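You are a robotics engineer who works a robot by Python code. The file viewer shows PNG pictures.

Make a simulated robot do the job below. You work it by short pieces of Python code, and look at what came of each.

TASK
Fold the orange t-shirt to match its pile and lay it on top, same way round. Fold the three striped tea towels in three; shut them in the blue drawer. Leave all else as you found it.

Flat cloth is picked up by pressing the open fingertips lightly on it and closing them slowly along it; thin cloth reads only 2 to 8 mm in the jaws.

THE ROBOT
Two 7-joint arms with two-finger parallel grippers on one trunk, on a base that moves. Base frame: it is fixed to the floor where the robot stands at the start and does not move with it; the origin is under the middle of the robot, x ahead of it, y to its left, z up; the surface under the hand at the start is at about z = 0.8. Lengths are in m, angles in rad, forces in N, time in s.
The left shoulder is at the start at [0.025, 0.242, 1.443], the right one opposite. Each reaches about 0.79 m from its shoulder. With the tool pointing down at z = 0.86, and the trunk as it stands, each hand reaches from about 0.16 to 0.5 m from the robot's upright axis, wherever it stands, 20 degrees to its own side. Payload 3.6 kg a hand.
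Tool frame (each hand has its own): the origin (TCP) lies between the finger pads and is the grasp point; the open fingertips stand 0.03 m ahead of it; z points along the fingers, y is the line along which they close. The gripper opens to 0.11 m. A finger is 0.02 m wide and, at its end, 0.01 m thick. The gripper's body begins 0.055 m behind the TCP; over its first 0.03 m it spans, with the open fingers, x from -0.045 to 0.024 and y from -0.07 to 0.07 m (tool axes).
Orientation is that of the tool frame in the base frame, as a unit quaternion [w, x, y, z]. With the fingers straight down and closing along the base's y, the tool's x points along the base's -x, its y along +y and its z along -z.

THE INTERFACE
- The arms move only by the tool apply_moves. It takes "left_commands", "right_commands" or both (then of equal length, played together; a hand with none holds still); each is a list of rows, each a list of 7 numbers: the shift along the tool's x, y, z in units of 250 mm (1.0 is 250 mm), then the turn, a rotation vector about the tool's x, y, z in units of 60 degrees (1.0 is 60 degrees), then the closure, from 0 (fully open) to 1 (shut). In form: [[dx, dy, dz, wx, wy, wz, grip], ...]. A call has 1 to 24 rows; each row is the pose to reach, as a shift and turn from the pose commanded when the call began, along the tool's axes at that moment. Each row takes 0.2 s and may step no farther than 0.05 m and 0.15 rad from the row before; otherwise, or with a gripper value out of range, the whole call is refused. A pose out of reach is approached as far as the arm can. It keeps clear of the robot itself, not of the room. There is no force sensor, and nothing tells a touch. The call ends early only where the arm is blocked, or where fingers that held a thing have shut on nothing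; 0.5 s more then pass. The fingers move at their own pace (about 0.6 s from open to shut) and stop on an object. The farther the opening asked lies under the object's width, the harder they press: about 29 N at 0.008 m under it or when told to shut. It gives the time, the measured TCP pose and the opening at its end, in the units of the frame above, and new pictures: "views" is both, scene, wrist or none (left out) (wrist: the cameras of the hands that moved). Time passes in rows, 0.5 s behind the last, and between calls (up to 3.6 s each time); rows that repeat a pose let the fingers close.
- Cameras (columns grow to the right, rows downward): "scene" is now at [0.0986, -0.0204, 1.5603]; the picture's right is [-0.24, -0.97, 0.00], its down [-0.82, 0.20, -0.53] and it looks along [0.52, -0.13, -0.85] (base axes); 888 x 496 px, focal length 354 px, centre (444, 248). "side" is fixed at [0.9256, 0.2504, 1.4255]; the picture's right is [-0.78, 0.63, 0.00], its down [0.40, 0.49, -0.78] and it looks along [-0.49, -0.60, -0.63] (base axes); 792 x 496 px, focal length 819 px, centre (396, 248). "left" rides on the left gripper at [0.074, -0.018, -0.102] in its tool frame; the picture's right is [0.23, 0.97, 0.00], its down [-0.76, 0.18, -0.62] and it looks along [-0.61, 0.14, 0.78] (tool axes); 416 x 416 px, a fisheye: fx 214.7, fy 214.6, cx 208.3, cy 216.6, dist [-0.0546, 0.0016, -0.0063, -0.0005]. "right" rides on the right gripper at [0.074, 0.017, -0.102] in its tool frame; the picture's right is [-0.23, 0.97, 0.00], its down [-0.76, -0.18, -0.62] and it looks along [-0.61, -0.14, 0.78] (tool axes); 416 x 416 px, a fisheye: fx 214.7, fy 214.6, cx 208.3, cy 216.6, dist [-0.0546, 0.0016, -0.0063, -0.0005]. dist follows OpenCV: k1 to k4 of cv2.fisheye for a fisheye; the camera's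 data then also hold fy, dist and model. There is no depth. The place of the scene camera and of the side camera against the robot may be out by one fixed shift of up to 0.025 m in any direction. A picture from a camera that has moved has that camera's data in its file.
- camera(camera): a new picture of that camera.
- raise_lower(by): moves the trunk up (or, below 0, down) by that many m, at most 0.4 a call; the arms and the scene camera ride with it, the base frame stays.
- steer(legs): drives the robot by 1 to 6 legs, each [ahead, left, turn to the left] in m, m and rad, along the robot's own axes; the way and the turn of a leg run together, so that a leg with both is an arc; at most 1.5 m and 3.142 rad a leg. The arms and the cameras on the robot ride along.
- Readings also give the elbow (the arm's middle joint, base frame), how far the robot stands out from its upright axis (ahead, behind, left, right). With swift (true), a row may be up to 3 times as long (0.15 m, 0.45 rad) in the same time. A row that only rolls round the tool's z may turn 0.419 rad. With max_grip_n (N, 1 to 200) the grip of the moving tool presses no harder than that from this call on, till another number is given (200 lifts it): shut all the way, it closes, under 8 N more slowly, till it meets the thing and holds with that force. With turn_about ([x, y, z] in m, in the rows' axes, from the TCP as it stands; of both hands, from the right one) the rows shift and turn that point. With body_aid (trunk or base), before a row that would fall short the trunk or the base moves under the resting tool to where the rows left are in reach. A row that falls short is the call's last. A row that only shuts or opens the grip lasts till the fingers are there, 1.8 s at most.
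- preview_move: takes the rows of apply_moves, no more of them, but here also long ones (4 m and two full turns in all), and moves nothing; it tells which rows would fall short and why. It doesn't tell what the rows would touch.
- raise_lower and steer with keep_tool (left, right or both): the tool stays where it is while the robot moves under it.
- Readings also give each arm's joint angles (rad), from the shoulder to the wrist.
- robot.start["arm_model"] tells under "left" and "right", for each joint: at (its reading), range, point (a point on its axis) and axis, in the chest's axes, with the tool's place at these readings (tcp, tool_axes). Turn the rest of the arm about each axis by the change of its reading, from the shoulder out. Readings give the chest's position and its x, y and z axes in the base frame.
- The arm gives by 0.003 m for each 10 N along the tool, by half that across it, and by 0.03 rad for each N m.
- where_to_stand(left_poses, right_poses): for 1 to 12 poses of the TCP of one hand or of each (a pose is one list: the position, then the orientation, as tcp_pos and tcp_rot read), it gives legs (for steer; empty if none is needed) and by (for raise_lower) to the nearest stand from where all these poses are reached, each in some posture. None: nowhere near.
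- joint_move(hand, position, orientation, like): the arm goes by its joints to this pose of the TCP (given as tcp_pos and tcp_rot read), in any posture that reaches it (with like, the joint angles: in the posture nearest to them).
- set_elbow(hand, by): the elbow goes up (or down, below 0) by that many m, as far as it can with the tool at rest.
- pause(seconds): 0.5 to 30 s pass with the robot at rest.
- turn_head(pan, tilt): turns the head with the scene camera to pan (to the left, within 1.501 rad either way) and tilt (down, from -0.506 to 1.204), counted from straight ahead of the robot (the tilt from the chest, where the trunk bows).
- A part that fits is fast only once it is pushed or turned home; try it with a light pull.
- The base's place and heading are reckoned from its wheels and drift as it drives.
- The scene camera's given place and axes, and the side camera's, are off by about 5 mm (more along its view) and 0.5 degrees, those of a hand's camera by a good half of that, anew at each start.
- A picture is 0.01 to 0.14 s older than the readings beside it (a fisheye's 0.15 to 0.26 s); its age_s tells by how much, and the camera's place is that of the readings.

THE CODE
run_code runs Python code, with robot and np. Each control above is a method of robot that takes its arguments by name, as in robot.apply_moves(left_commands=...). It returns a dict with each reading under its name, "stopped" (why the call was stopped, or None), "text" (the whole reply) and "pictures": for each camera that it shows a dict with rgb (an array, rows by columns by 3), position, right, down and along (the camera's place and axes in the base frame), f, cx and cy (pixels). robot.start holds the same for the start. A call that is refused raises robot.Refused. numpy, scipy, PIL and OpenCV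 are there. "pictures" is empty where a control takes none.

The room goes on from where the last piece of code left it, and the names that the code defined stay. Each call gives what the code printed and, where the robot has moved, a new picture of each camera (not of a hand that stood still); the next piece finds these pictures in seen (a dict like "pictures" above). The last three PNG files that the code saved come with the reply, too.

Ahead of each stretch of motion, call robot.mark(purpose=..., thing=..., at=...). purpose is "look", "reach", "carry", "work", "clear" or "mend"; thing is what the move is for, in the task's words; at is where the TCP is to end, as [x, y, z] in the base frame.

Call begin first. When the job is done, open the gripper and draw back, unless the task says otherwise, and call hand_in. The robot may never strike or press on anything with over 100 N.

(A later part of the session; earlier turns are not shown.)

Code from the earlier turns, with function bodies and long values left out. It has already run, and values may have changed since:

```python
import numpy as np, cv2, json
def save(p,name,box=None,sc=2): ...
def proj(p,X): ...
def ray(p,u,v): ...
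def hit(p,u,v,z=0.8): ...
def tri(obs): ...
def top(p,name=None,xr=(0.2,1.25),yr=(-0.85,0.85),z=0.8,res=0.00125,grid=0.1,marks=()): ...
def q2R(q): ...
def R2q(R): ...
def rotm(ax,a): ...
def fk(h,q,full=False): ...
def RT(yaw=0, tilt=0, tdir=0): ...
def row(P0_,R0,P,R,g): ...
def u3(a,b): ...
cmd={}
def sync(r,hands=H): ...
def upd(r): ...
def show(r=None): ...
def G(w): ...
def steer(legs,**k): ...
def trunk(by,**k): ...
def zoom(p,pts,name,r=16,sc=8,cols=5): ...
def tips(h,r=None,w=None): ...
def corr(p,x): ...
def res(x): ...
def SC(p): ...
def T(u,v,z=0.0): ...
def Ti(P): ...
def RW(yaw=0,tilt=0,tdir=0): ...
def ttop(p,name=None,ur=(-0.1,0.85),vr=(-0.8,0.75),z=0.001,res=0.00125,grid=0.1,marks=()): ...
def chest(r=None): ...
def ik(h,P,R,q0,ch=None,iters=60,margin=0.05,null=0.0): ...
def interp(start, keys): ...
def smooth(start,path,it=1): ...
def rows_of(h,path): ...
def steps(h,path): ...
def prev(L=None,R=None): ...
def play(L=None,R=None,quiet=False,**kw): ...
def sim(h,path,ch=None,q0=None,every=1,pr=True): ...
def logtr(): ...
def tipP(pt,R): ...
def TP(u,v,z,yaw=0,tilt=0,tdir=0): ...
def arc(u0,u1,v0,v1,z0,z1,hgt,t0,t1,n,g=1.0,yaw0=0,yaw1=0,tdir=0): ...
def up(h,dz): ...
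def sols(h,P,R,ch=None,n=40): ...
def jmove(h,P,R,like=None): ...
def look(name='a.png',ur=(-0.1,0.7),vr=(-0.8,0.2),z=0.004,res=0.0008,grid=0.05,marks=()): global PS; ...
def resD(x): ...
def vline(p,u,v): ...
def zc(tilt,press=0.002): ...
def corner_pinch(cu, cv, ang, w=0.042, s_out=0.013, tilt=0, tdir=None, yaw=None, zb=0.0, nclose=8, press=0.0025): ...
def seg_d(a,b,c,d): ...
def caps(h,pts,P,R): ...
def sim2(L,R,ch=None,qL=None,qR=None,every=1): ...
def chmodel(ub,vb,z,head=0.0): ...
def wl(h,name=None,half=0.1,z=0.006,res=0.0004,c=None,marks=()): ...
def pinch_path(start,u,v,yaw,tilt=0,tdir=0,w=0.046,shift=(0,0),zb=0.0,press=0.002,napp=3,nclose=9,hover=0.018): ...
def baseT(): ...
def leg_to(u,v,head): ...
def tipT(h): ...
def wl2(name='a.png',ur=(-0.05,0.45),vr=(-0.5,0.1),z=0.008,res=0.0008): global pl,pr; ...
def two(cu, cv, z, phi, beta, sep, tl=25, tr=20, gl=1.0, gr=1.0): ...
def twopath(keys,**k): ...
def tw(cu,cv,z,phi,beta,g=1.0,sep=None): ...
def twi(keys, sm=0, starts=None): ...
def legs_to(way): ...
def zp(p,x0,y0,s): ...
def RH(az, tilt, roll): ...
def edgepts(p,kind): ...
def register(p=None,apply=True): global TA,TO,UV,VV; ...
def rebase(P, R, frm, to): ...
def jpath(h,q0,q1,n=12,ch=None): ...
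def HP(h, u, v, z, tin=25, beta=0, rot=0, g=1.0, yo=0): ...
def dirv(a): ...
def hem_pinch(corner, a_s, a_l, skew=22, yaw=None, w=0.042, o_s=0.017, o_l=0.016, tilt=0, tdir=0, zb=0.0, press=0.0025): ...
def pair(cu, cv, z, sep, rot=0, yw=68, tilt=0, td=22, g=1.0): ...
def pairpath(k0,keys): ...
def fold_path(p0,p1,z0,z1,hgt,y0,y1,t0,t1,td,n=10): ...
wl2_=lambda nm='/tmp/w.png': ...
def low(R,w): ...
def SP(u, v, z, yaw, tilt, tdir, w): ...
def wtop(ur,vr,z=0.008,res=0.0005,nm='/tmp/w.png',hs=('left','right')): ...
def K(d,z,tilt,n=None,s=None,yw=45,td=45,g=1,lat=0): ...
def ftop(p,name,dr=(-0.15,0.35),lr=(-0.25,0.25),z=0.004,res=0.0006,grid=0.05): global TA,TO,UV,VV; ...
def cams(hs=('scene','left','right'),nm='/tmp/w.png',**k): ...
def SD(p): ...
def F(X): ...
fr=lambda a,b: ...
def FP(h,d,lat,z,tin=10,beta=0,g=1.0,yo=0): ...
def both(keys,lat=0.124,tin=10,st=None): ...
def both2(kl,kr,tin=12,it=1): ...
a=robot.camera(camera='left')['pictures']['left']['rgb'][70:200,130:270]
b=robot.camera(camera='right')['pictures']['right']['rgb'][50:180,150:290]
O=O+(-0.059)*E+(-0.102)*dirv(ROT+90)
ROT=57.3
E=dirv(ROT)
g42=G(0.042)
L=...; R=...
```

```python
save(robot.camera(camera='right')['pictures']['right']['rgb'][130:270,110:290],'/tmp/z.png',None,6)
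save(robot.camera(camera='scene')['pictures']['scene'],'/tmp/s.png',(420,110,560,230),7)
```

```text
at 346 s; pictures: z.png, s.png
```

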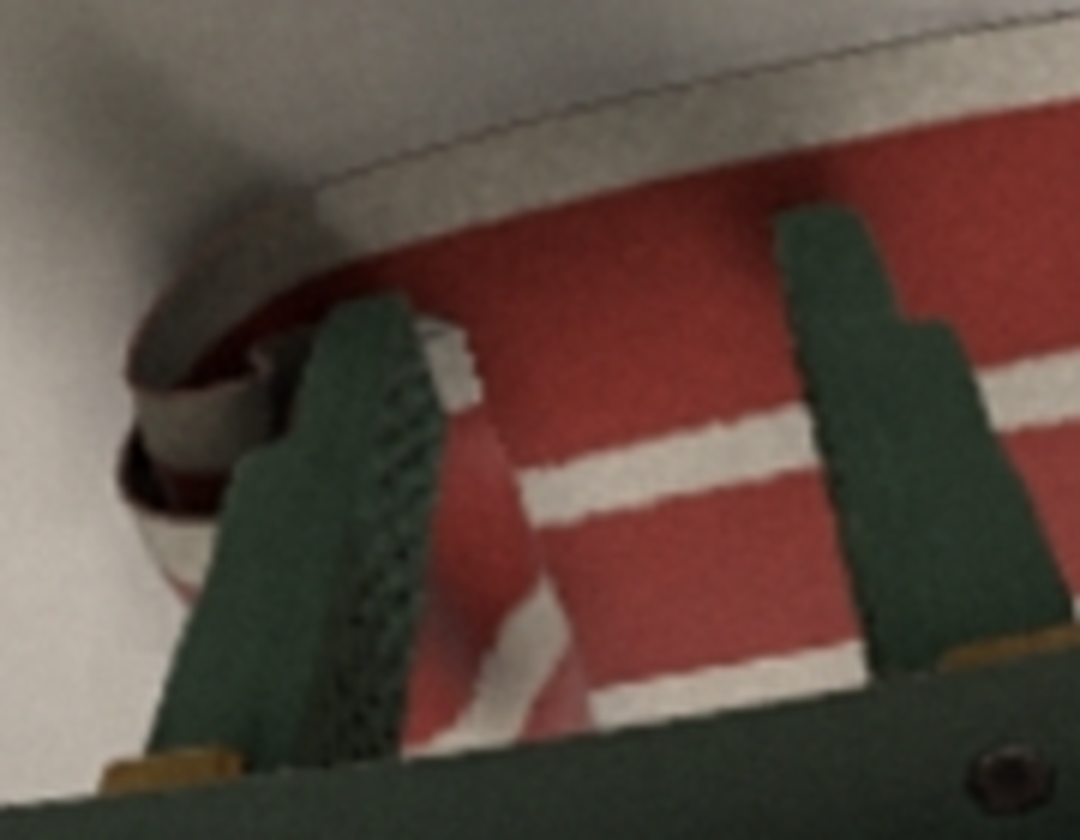

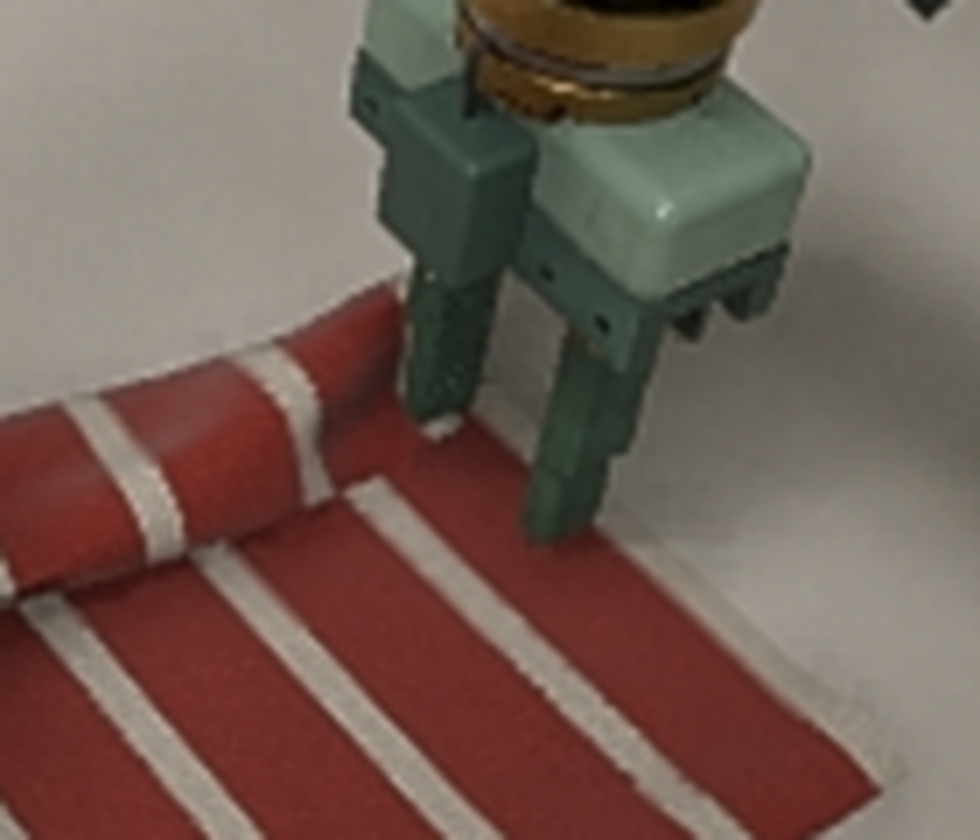

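```python
Lh=interp(cmd['left'],[(*FP('left',0.146,0.128,0.009,3,0,g42),1),(*FP('left',0.146,0.128,0.001,3,0,g42),2),(None,None,None,1),(*FP('left',0.162,0.128,0.001,3,0),8),(None,None,None,1)])
Rh_=interp(cmd['right'],[(*FP('right',0.145,-0.137,0.010,3,0,g42),1),(*FP('right',0.145,-0.137,0.0005,3,0,g42),2),(None,None,None,1),(*FP('right',0.161,-0.137,0.0005,3,0),8),(None,None,None,1)])
robot.mark(purpose="reach",thing="one-third line of the red striped tea towel",at=[float(x) for x in Rh_[-1][0]])
play(L=Lh,R=Rh_); wl2_()
```

```text
t 348.8 stopped None base [0.1717, -0.4239, 0.867] chest [0.2011, -0.3898, 1.2041] pitch 7.6 trunk [-0.317, 0.446] out [0.63, 0.3, 0.3, 0.49]
  left [ 0.5599 -0.0717  0.833 ] err mm [-1.4 -0.9  2. ] rot err 0.006 w 0.0026 elbow [0.263, -0.074, 1.051] q [1.14, -0.19, -1.157, 0.838, 1.408, -1.806, 0.075]
  right [ 0.7908 -0.2084  0.833 ] err mm [-0.4  0.5  2.5] rot err 0.005 w 0.0 elbow [0.6748, -0.4719, 1.065] q [1.098, 0.665, -1.044, 1.11, 1.691, -1.751, -0.86]
at 349 s; pictures: scene, right, left, side, w.png
```

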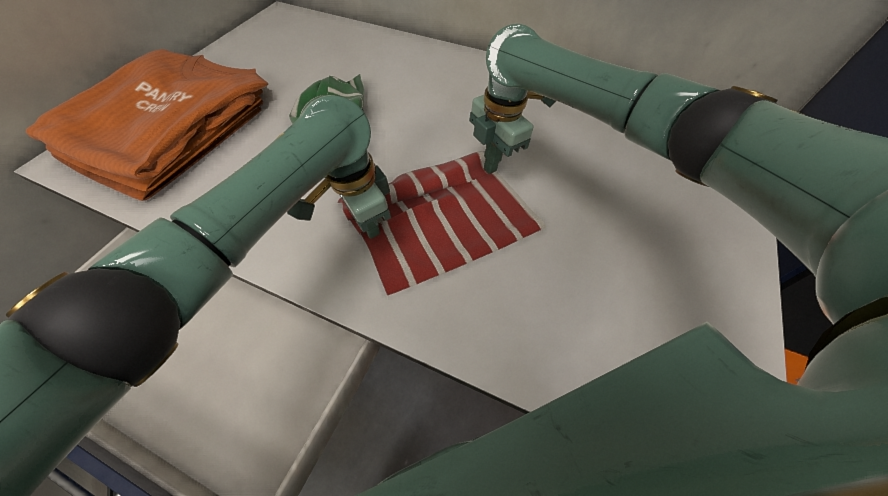

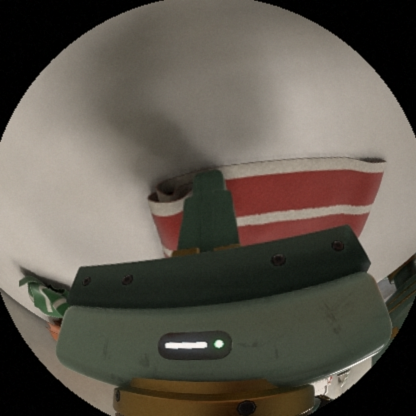

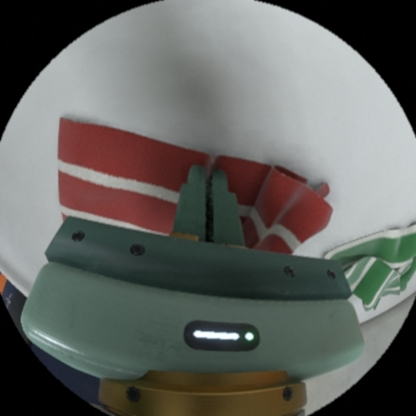

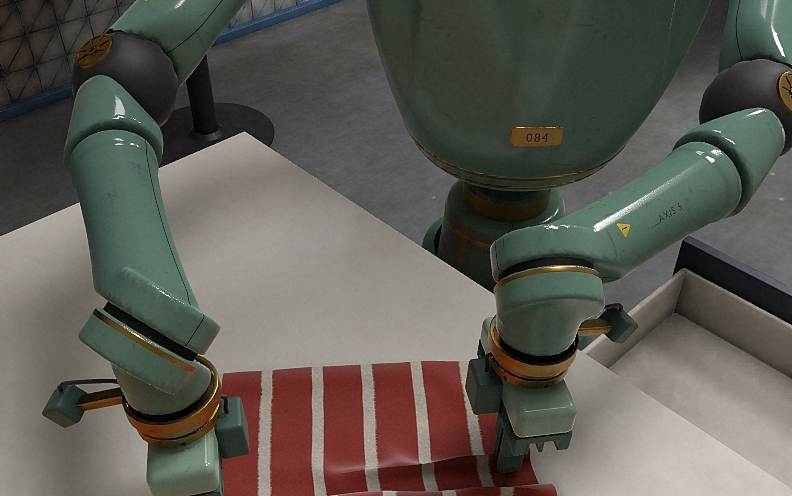

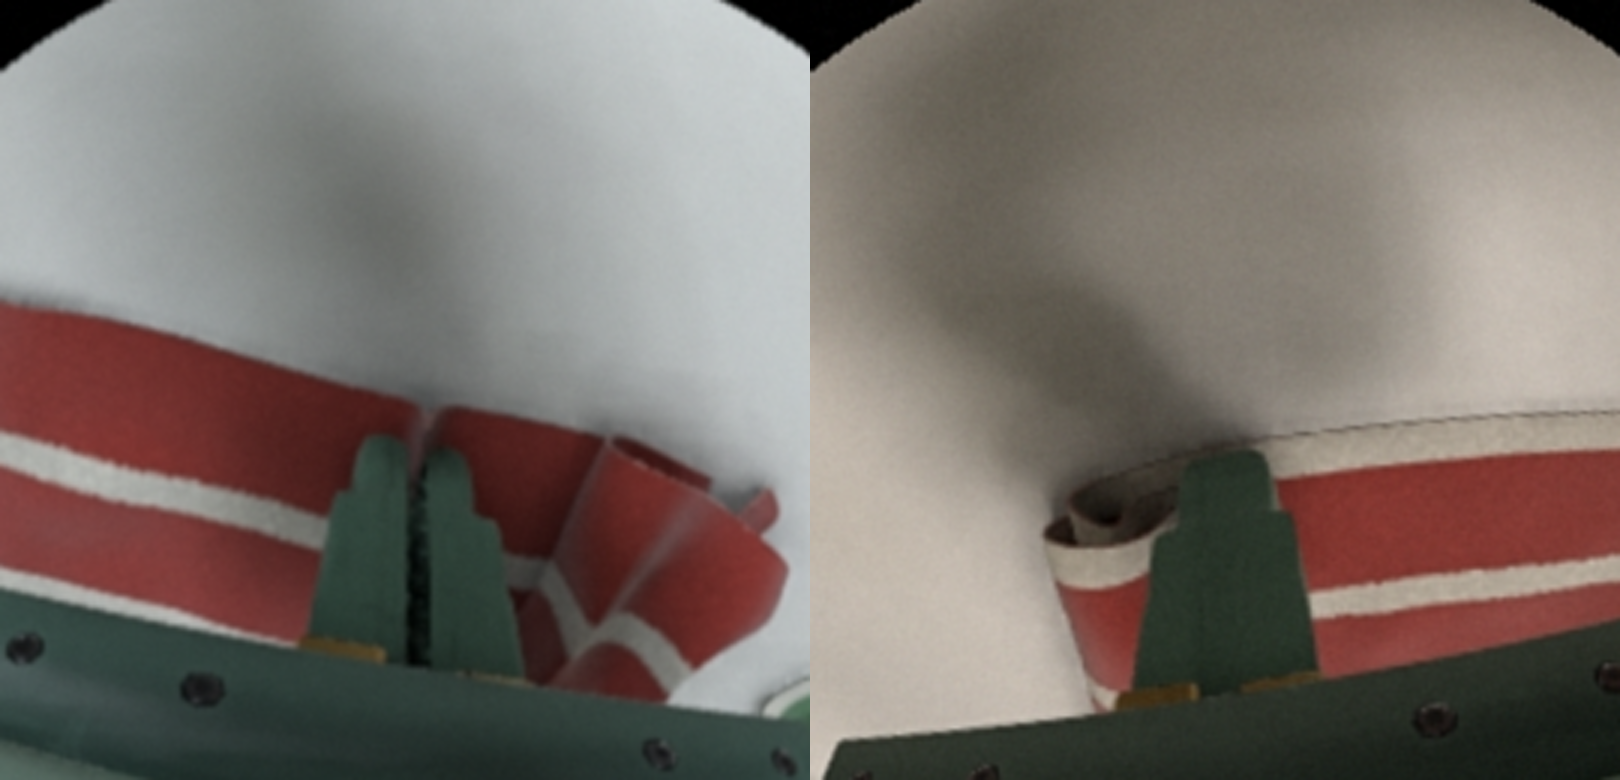

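```python
Rh_=interp(cmd['right'],[(*FP('right',0.16,-0.137,0.012,3,0,1.0),1),(*FP('right',0.138,-0.133,0.012,3,0,g42),2)])
robot.mark(purpose="mend",thing="one-third line of the red striped tea towel",at=[float(x) for x in Rh_[-1][0]])
play(R=Rh_); cams(hs=('left','right'),res=0.0005,z=0.002,dr=(-0.03,0.25),lr=(-0.19,0.19),grid=0.025)
save(robot.camera(camera='right')['pictures']['right']['rgb'][130:270,110:290],'/tmp/z.png',None,5)
```

```text
t 350.0 stopped None base [0.1717, -0.4239, 0.867] chest [0.2017, -0.3896, 1.204] pitch 7.6 trunk [-0.317, 0.446] out [0.6, 0.3, 0.3, 0.51]
  left [ 0.5603 -0.0712  0.8329] err mm [-1.  -0.4  1.9] rot err 0.006 w 0.0026 elbow [0.263, -0.074, 1.051] q [1.141, -0.192, -1.155, 0.836, 1.408, -1.805, 0.073]
  right [ 0.7765 -0.2263  0.8427] err mm [0.5 0.3 0.7] rot err 0.003 w 0.0416 elbow [0.6801, -0.4992, 1.068] q [1.066, 0.752, -1.047, 1.278, 1.73, -1.784, -0.768]
at 350 s; pictures: scene, right, side, w.png, z.png
```

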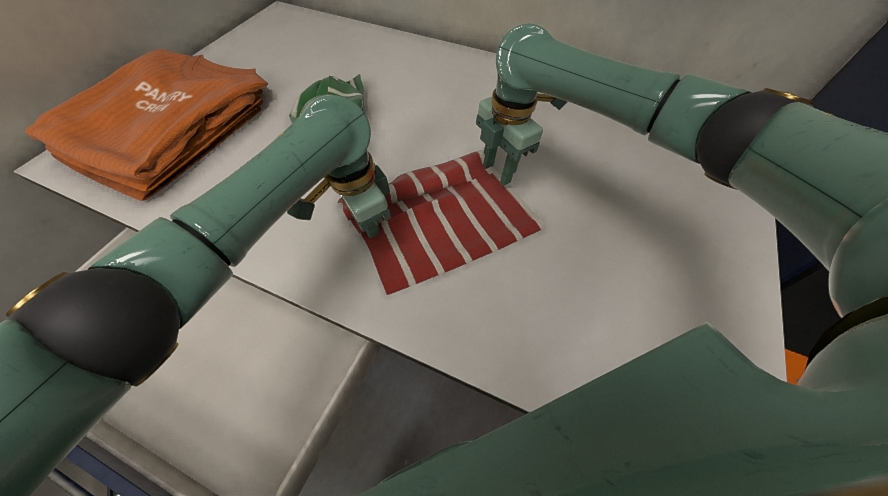

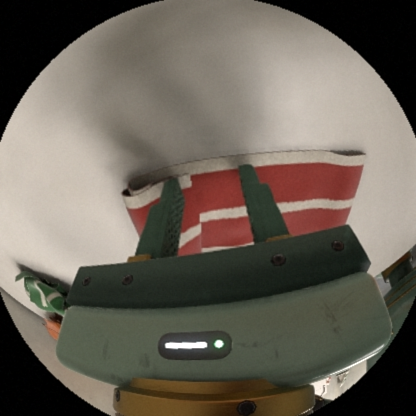

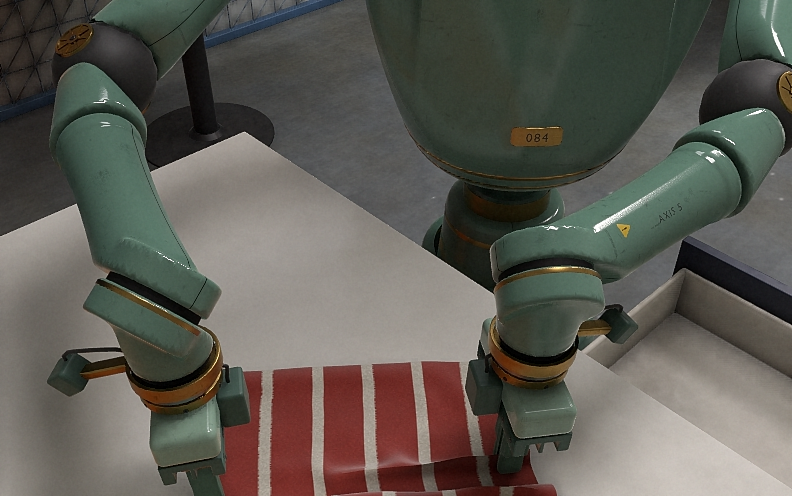

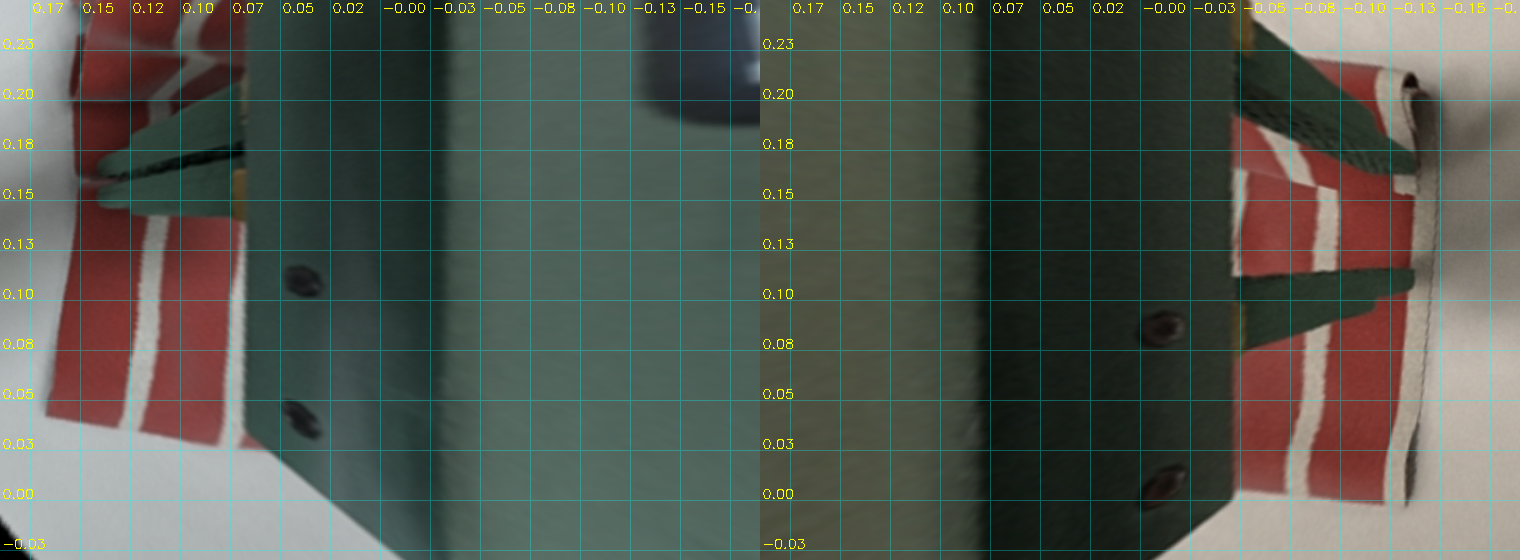

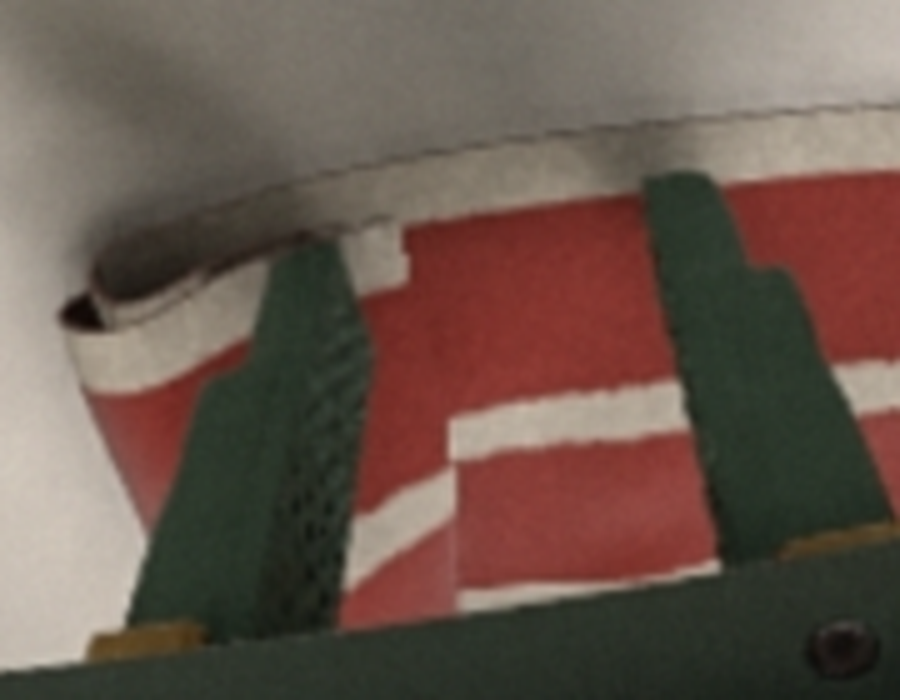

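```python
Rh_=interp(cmd['right'],[(*FP('right',0.116,-0.128,0.008,3,0,g42),1),(*FP('right',0.116,-0.128,0.0032,3,-1,g42),1),(None,None,None,1),(*FP('right',0.138,-0.128,0.003,3,-1,g42),3),(*FP('right',0.137,-0.128,0.0002,3,1.5,g42),1),(None,None,None,1),(*FP('right',0.150,-0.128,0.0002,3,1.5),8),(None,None,None,1)])
play(R=Rh_); save(robot.camera(camera='right')['pictures']['right']['rgb'][100:270,110:400],'/tmp/z.png',None,4)
```

```text
t 353.4 stopped None base [0.1717, -0.4239, 0.867] chest [0.2013, -0.3897, 1.204] pitch 7.6 trunk [-0.317, 0.446] out [0.61, 0.3, 0.3, 0.5]
  left [ 0.5603 -0.0712  0.8329] err mm [-1.  -0.4  1.9] rot err 0.006 w 0.0026 elbow [0.263, -0.074, 1.051] q [1.141, -0.192, -1.155, 0.836, 1.407, -1.803, 0.072]
  right [ 0.7774 -0.2148  0.8319] err mm [-0.  -0.4  1.8] rot err 0.005 w 0.0 elbow [0.6761, -0.4901, 1.0609] q [1.056, 0.714, -1.038, 1.229, 1.681, -1.731, -0.806]
at 353 s; pictures: scene, right, side, z.png
```

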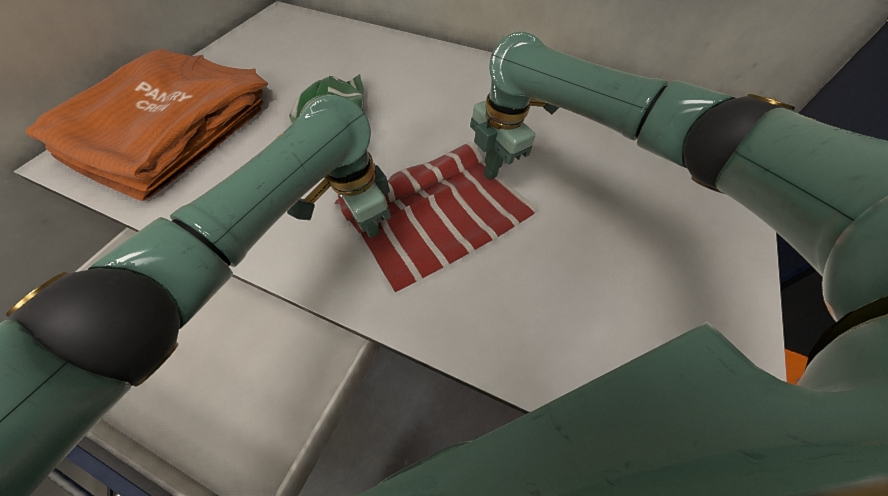

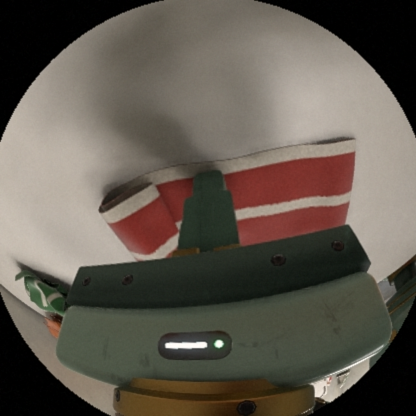

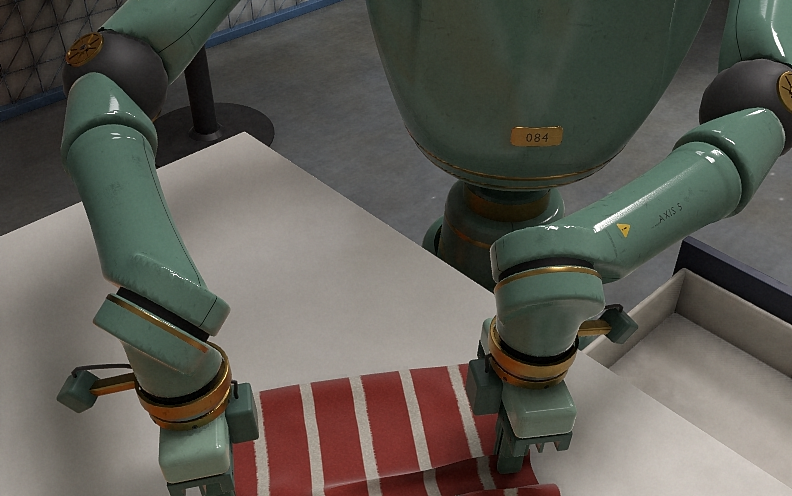

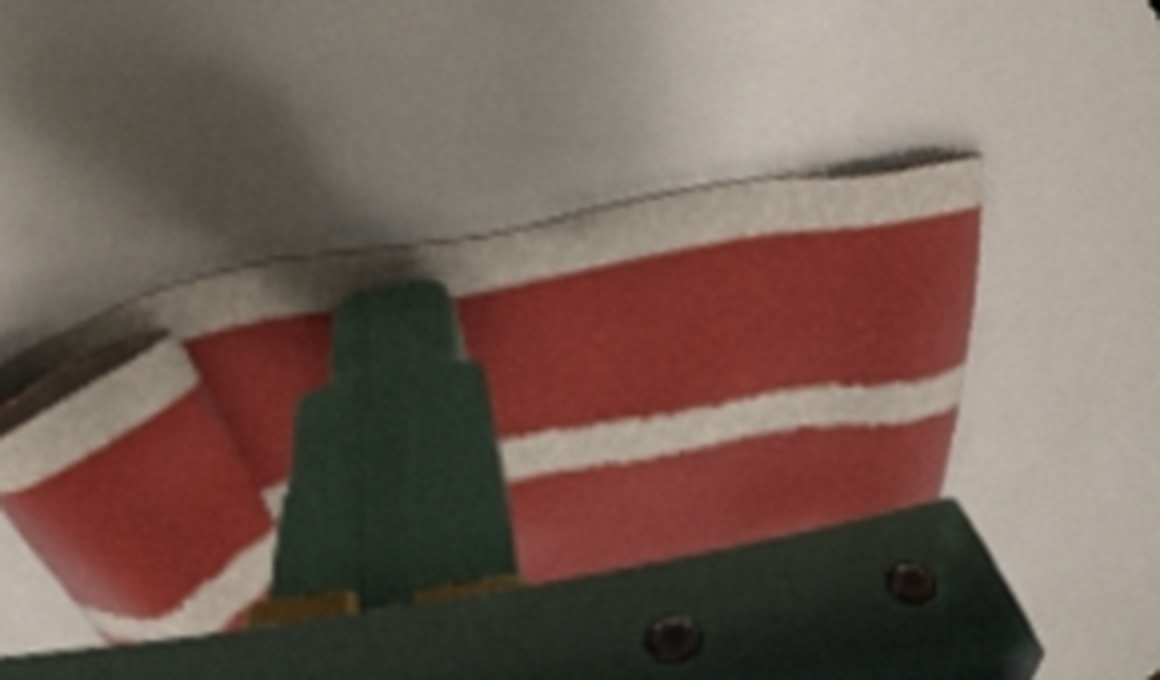

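```python
cams(hs=('right','scene','side'),res=0.0004,z=0.002,dr=(-0.03,0.28),lr=(-0.17,0.07),grid=0.025)
```

```text
at 353 s; pictures: w.png
```

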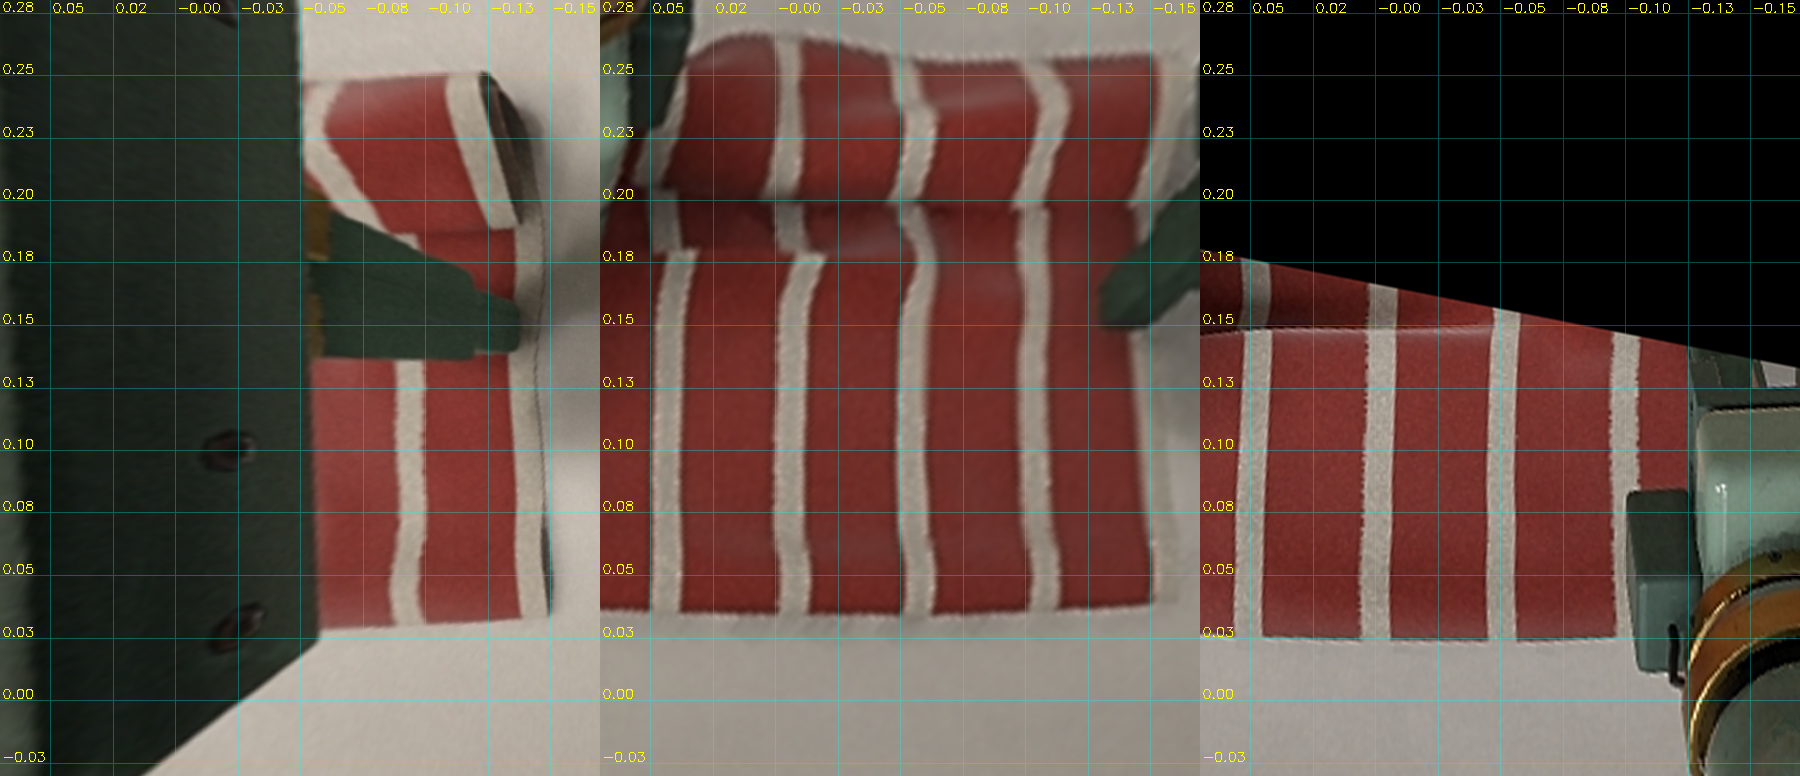

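```python
Rh_=interp(cmd['right'],[(*FP('right',0.160,-0.128,0.0016,3,5,G(0.02)),2),(*FP('right',0.183,-0.128,0.0018,3,2.6,G(0.066)),6),(*FP('right',0.172,-0.128,0.0018,3,2.6,G(0.044)),2)])
play(R=Rh_); cams(hs=('right','scene'),res=0.0004,z=0.002,dr=(-0.03,0.30),lr=(-0.17,0.07),grid=0.025)
```

```text
t 356.0 stopped None base [0.1717, -0.4239, 0.867] chest [0.2015, -0.3896, 1.204] pitch 7.6 trunk [-0.317, 0.446] out [0.63, 0.3, 0.3, 0.48]
  left [ 0.5603 -0.0711  0.8329] err mm [-1.  -0.3  1.9] rot err 0.006 w 0.0026 elbow [0.263, -0.074, 1.051] q [1.141, -0.192, -1.155, 0.836, 1.408, -1.803, 0.072]
  right [ 0.7876 -0.1952  0.8334] err mm [-0.8  0.8  1.7] rot err 0.003 w 0.0426 elbow [0.672, -0.4682, 1.062] q [1.089, 0.649, -1.03, 1.122, 1.649, -1.716, -0.86]
at 356 s; pictures: scene, right, side, w.png
```

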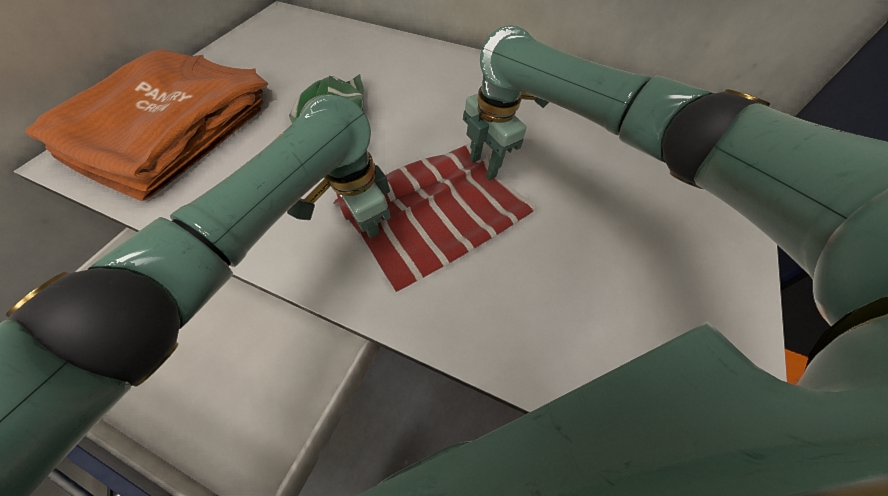

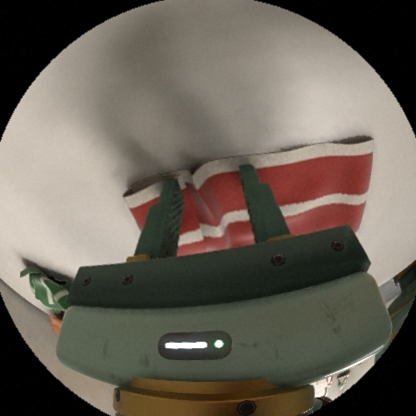

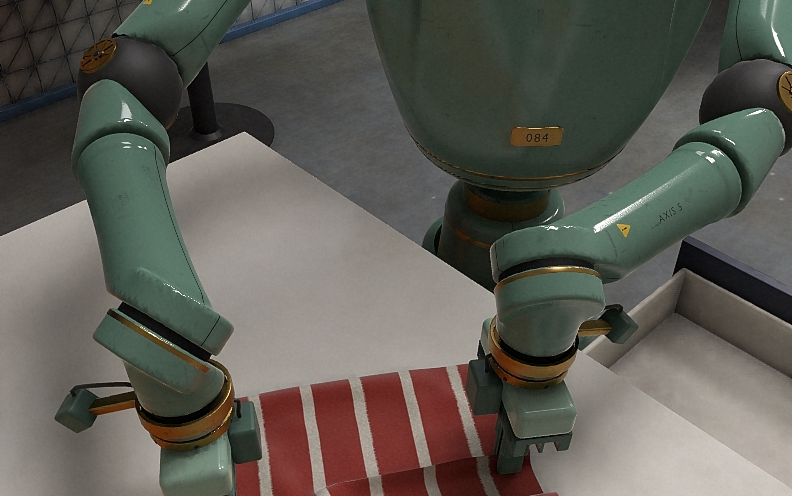

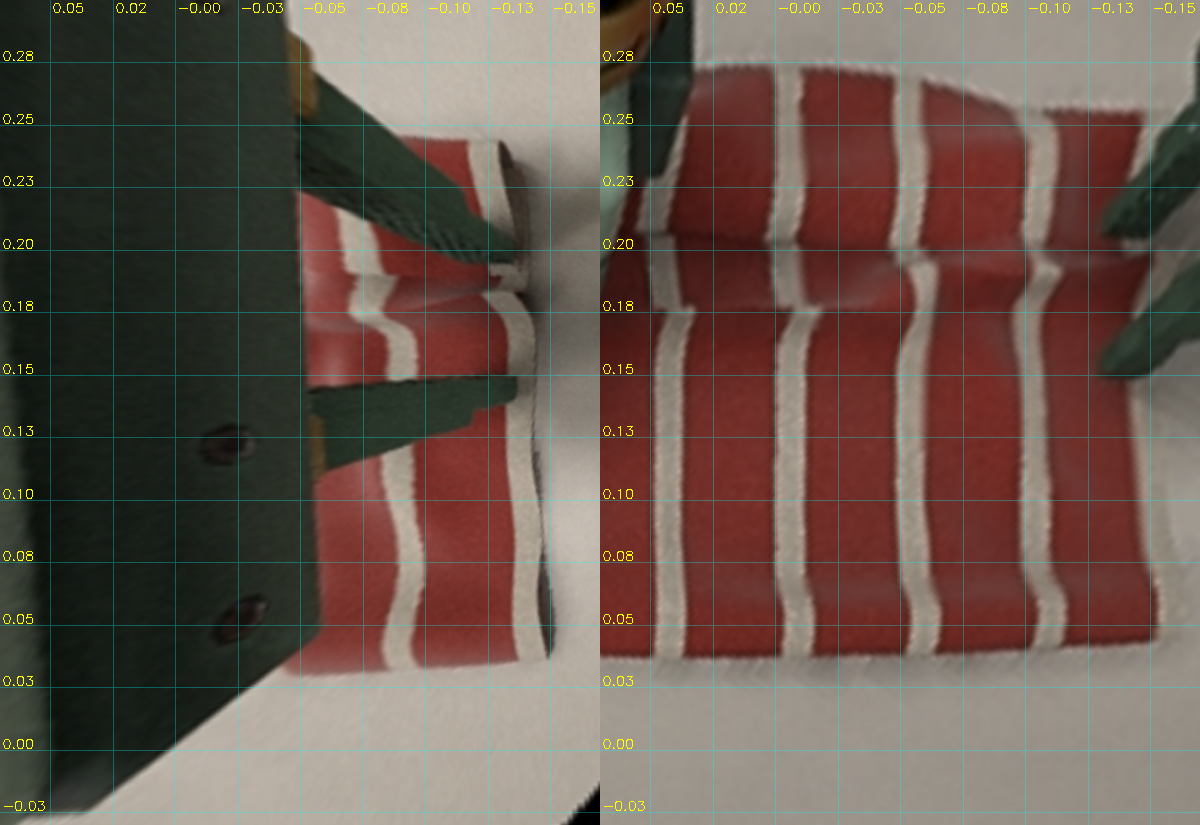

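```python
Rh_=interp(cmd['right'],[(*FP('right',0.181,-0.128,0.0016,3,3.5,G(0.026)),3),(*FP('right',0.181,-0.128,0.009,3,0,G(0.026)),1),(None,None,None,1),(*FP('right',0.176,-0.128,0.009,3,0),4),(None,None,None,1)])
play(R=Rh_); save(robot.camera(camera='right')['pictures']['right']['rgb'][100:270,110:400],'/tmp/z.png',None,4)
```

```text
t 358.6 stopped None base [0.1717, -0.4239, 0.867] chest [0.2017, -0.3896, 1.204] pitch 7.6 trunk [-0.317, 0.446] out [0.64, 0.3, 0.3, 0.47]
  left [ 0.5604 -0.0711  0.8329] err mm [-0.9 -0.3  1.9] rot err 0.006 w 0.0026 elbow [0.263, -0.074, 1.051] q [1.141, -0.192, -1.155, 0.836, 1.408, -1.805, 0.073]
  right [ 0.7909 -0.1911  0.8394] err mm [-0.2  0.3  0.4] rot err 0.003 w 0.0023 elbow [0.6711, -0.453, 1.067] q [1.127, 0.609, -1.033, 1.044, 1.688, -1.78, -0.862]
at 359 s; pictures: scene, right, side, z.png
```

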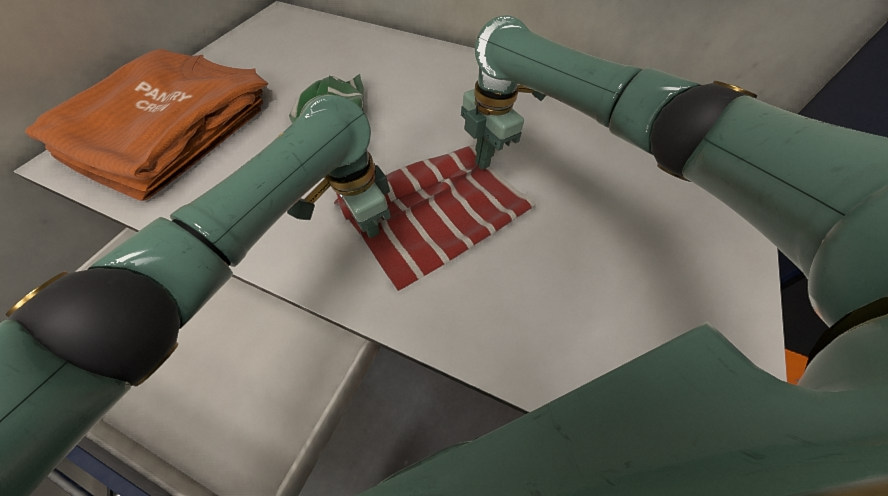

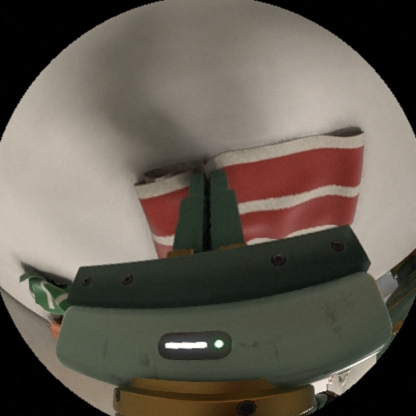

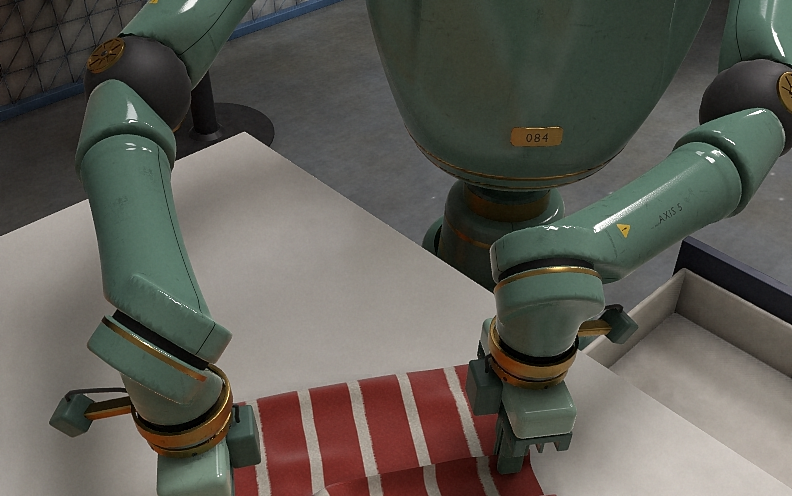

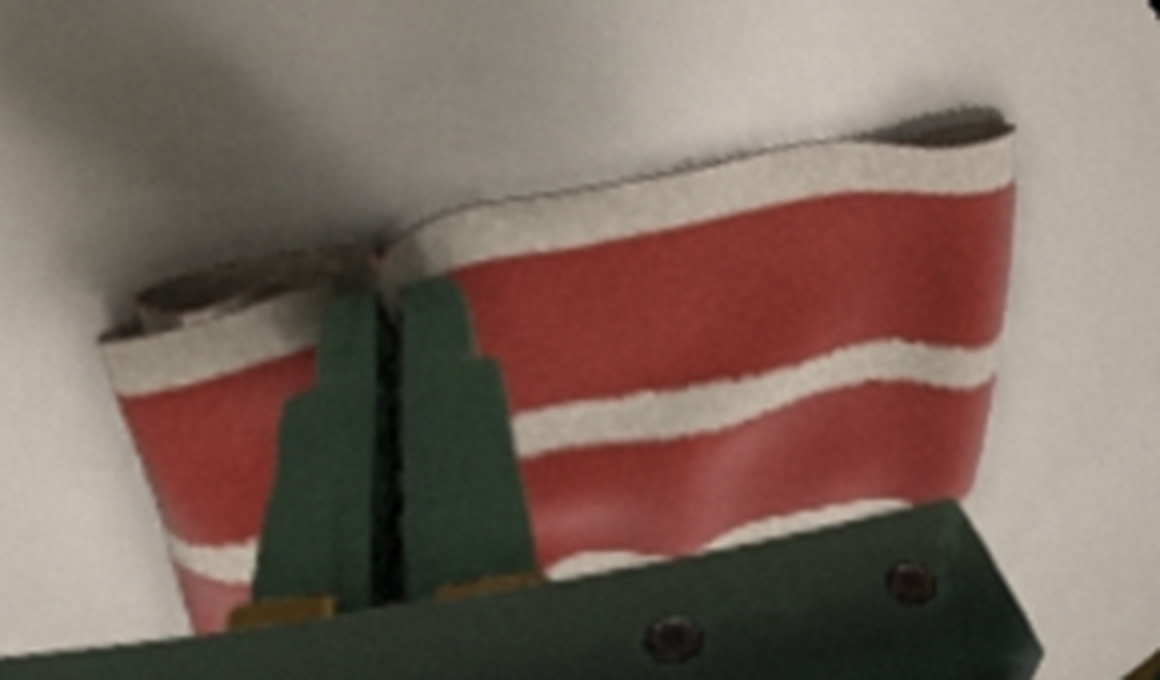

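```python
L,R=both2([(0.15,0.128,0.10,0,3),(0.04,0.128,0.345,10,6)],[(0.16,-0.126,0.105,0,3),(0.04,-0.124,0.345,10,6)],tin=3)
if prev(L,R):
    robot.mark(purpose="carry",thing="red striped tea towel",at=[float(x) for x in R[-1][0]])
    play(L=L,R=R)
```

```text
left 9 steps [0.045 0.029]
right 9 steps [0.045 0.029]
every row is in reach
t 362.8 stopped None base [0.1717, -0.4239, 0.867] chest [0.2019, -0.3894, 1.2033] pitch 7.7 trunk [-0.317, 0.446] out [0.49, 0.3, 0.3, 0.59]
  left [ 0.4953 -0.1801  1.1736] err mm [-0.9  0.  -0.9] rot err 0.002 w 0.0023 elbow [0.264, -0.0209, 1.2691] q [1.895, -0.077, -1.246, 1.56, 2.477, -2.384, 1.133]
  right [ 0.7157 -0.3109  1.176 ] err mm [ 0.3 -0.2  1.5] rot err 0.0 w 0.0023 elbow [0.704, -0.5982, 1.224] q [1.777, 1.168, -1.114, 1.911, 2.639, -2.405, -0.049]
at 363 s; pictures: scene, right, left, side
```

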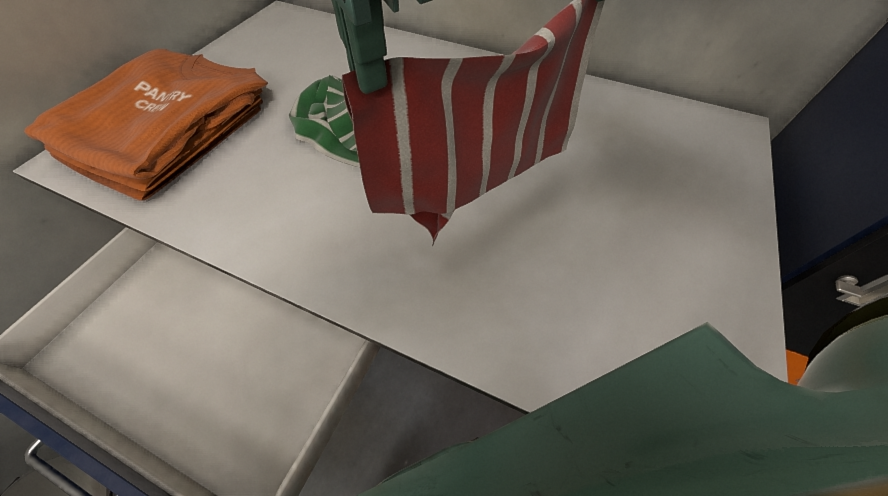

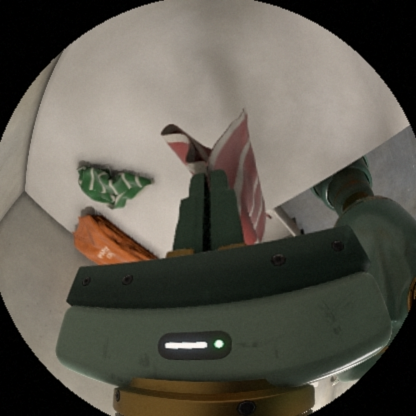

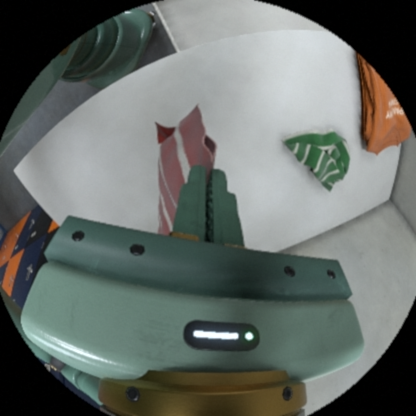

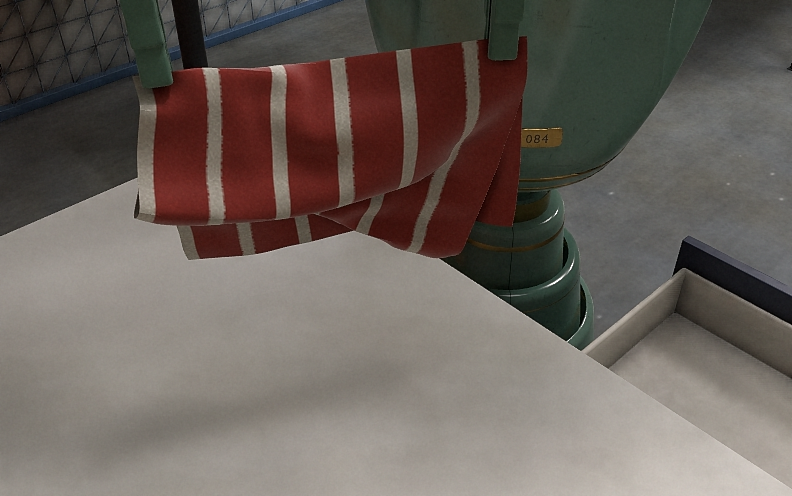

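```python
ks=[(0.13,0.32,20,3),(-0.03,0.175,5,5),(-0.025,0.145,5,1),(0.11,0.02,5,6)]
L,R=both2([(k[0],0.128,k[1],k[2],k[3]) for k in ks],[(k[0],-0.124,k[1]+0.008,k[2],k[3]) for k in ks],tin=3)
L+=interp(L[-1],[(*FP('left',0.125,0.128,0.022,3,5,G(0.03)),2),(*FP('left',0.13,0.128,0.07,3,5,g42),2)]); R+=interp(R[-1],[(*FP('right',0.125,-0.124,0.026,3,5,G(0.03)),2),(*FP('right',0.13,-0.124,0.07,3,5,g42),2)])
if prev(L,R):
    robot.mark(purpose="mend",thing="red striped tea towel: set it down to grip anew",at=[float(x) for x in R[-1][0]])
    play(L=L,R=R); cams(hs=('scene','side'),res=0.0006,z=0.003,dr=(-0.12,0.33),lr=(-0.22,0.22),grid=0.05)
```

```text
left 19 steps [0.042 0.058]
right 19 steps [0.042 0.058]
every row is in reach
t 370.5 stopped None base [0.1717, -0.4239, 0.867] chest [0.2021, -0.3891, 1.204] pitch 7.6 trunk [-0.317, 0.446] out [0.59, 0.3, 0.3, 0.54]
  left [ 0.5424 -0.0998  0.8993] err mm [-1.2  0.8 -0.5] rot err 0.006 w 0.0422 elbow [0.246, -0.0389, 1.0629] q [1.21, -0.072, -1.253, 1.253, 1.588, -2.025, 0.457]
  right [ 0.7634 -0.2298  0.9002] err mm [0.6 1.3 0.4] rot err 0.003 w 0.0422 elbow [0.6939, -0.5298, 1.0982] q [1.143, 0.888, -1.096, 1.527, 1.799, -1.78, -0.63]
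at 371 s; pictures: scene, right, left, side, w.png
```

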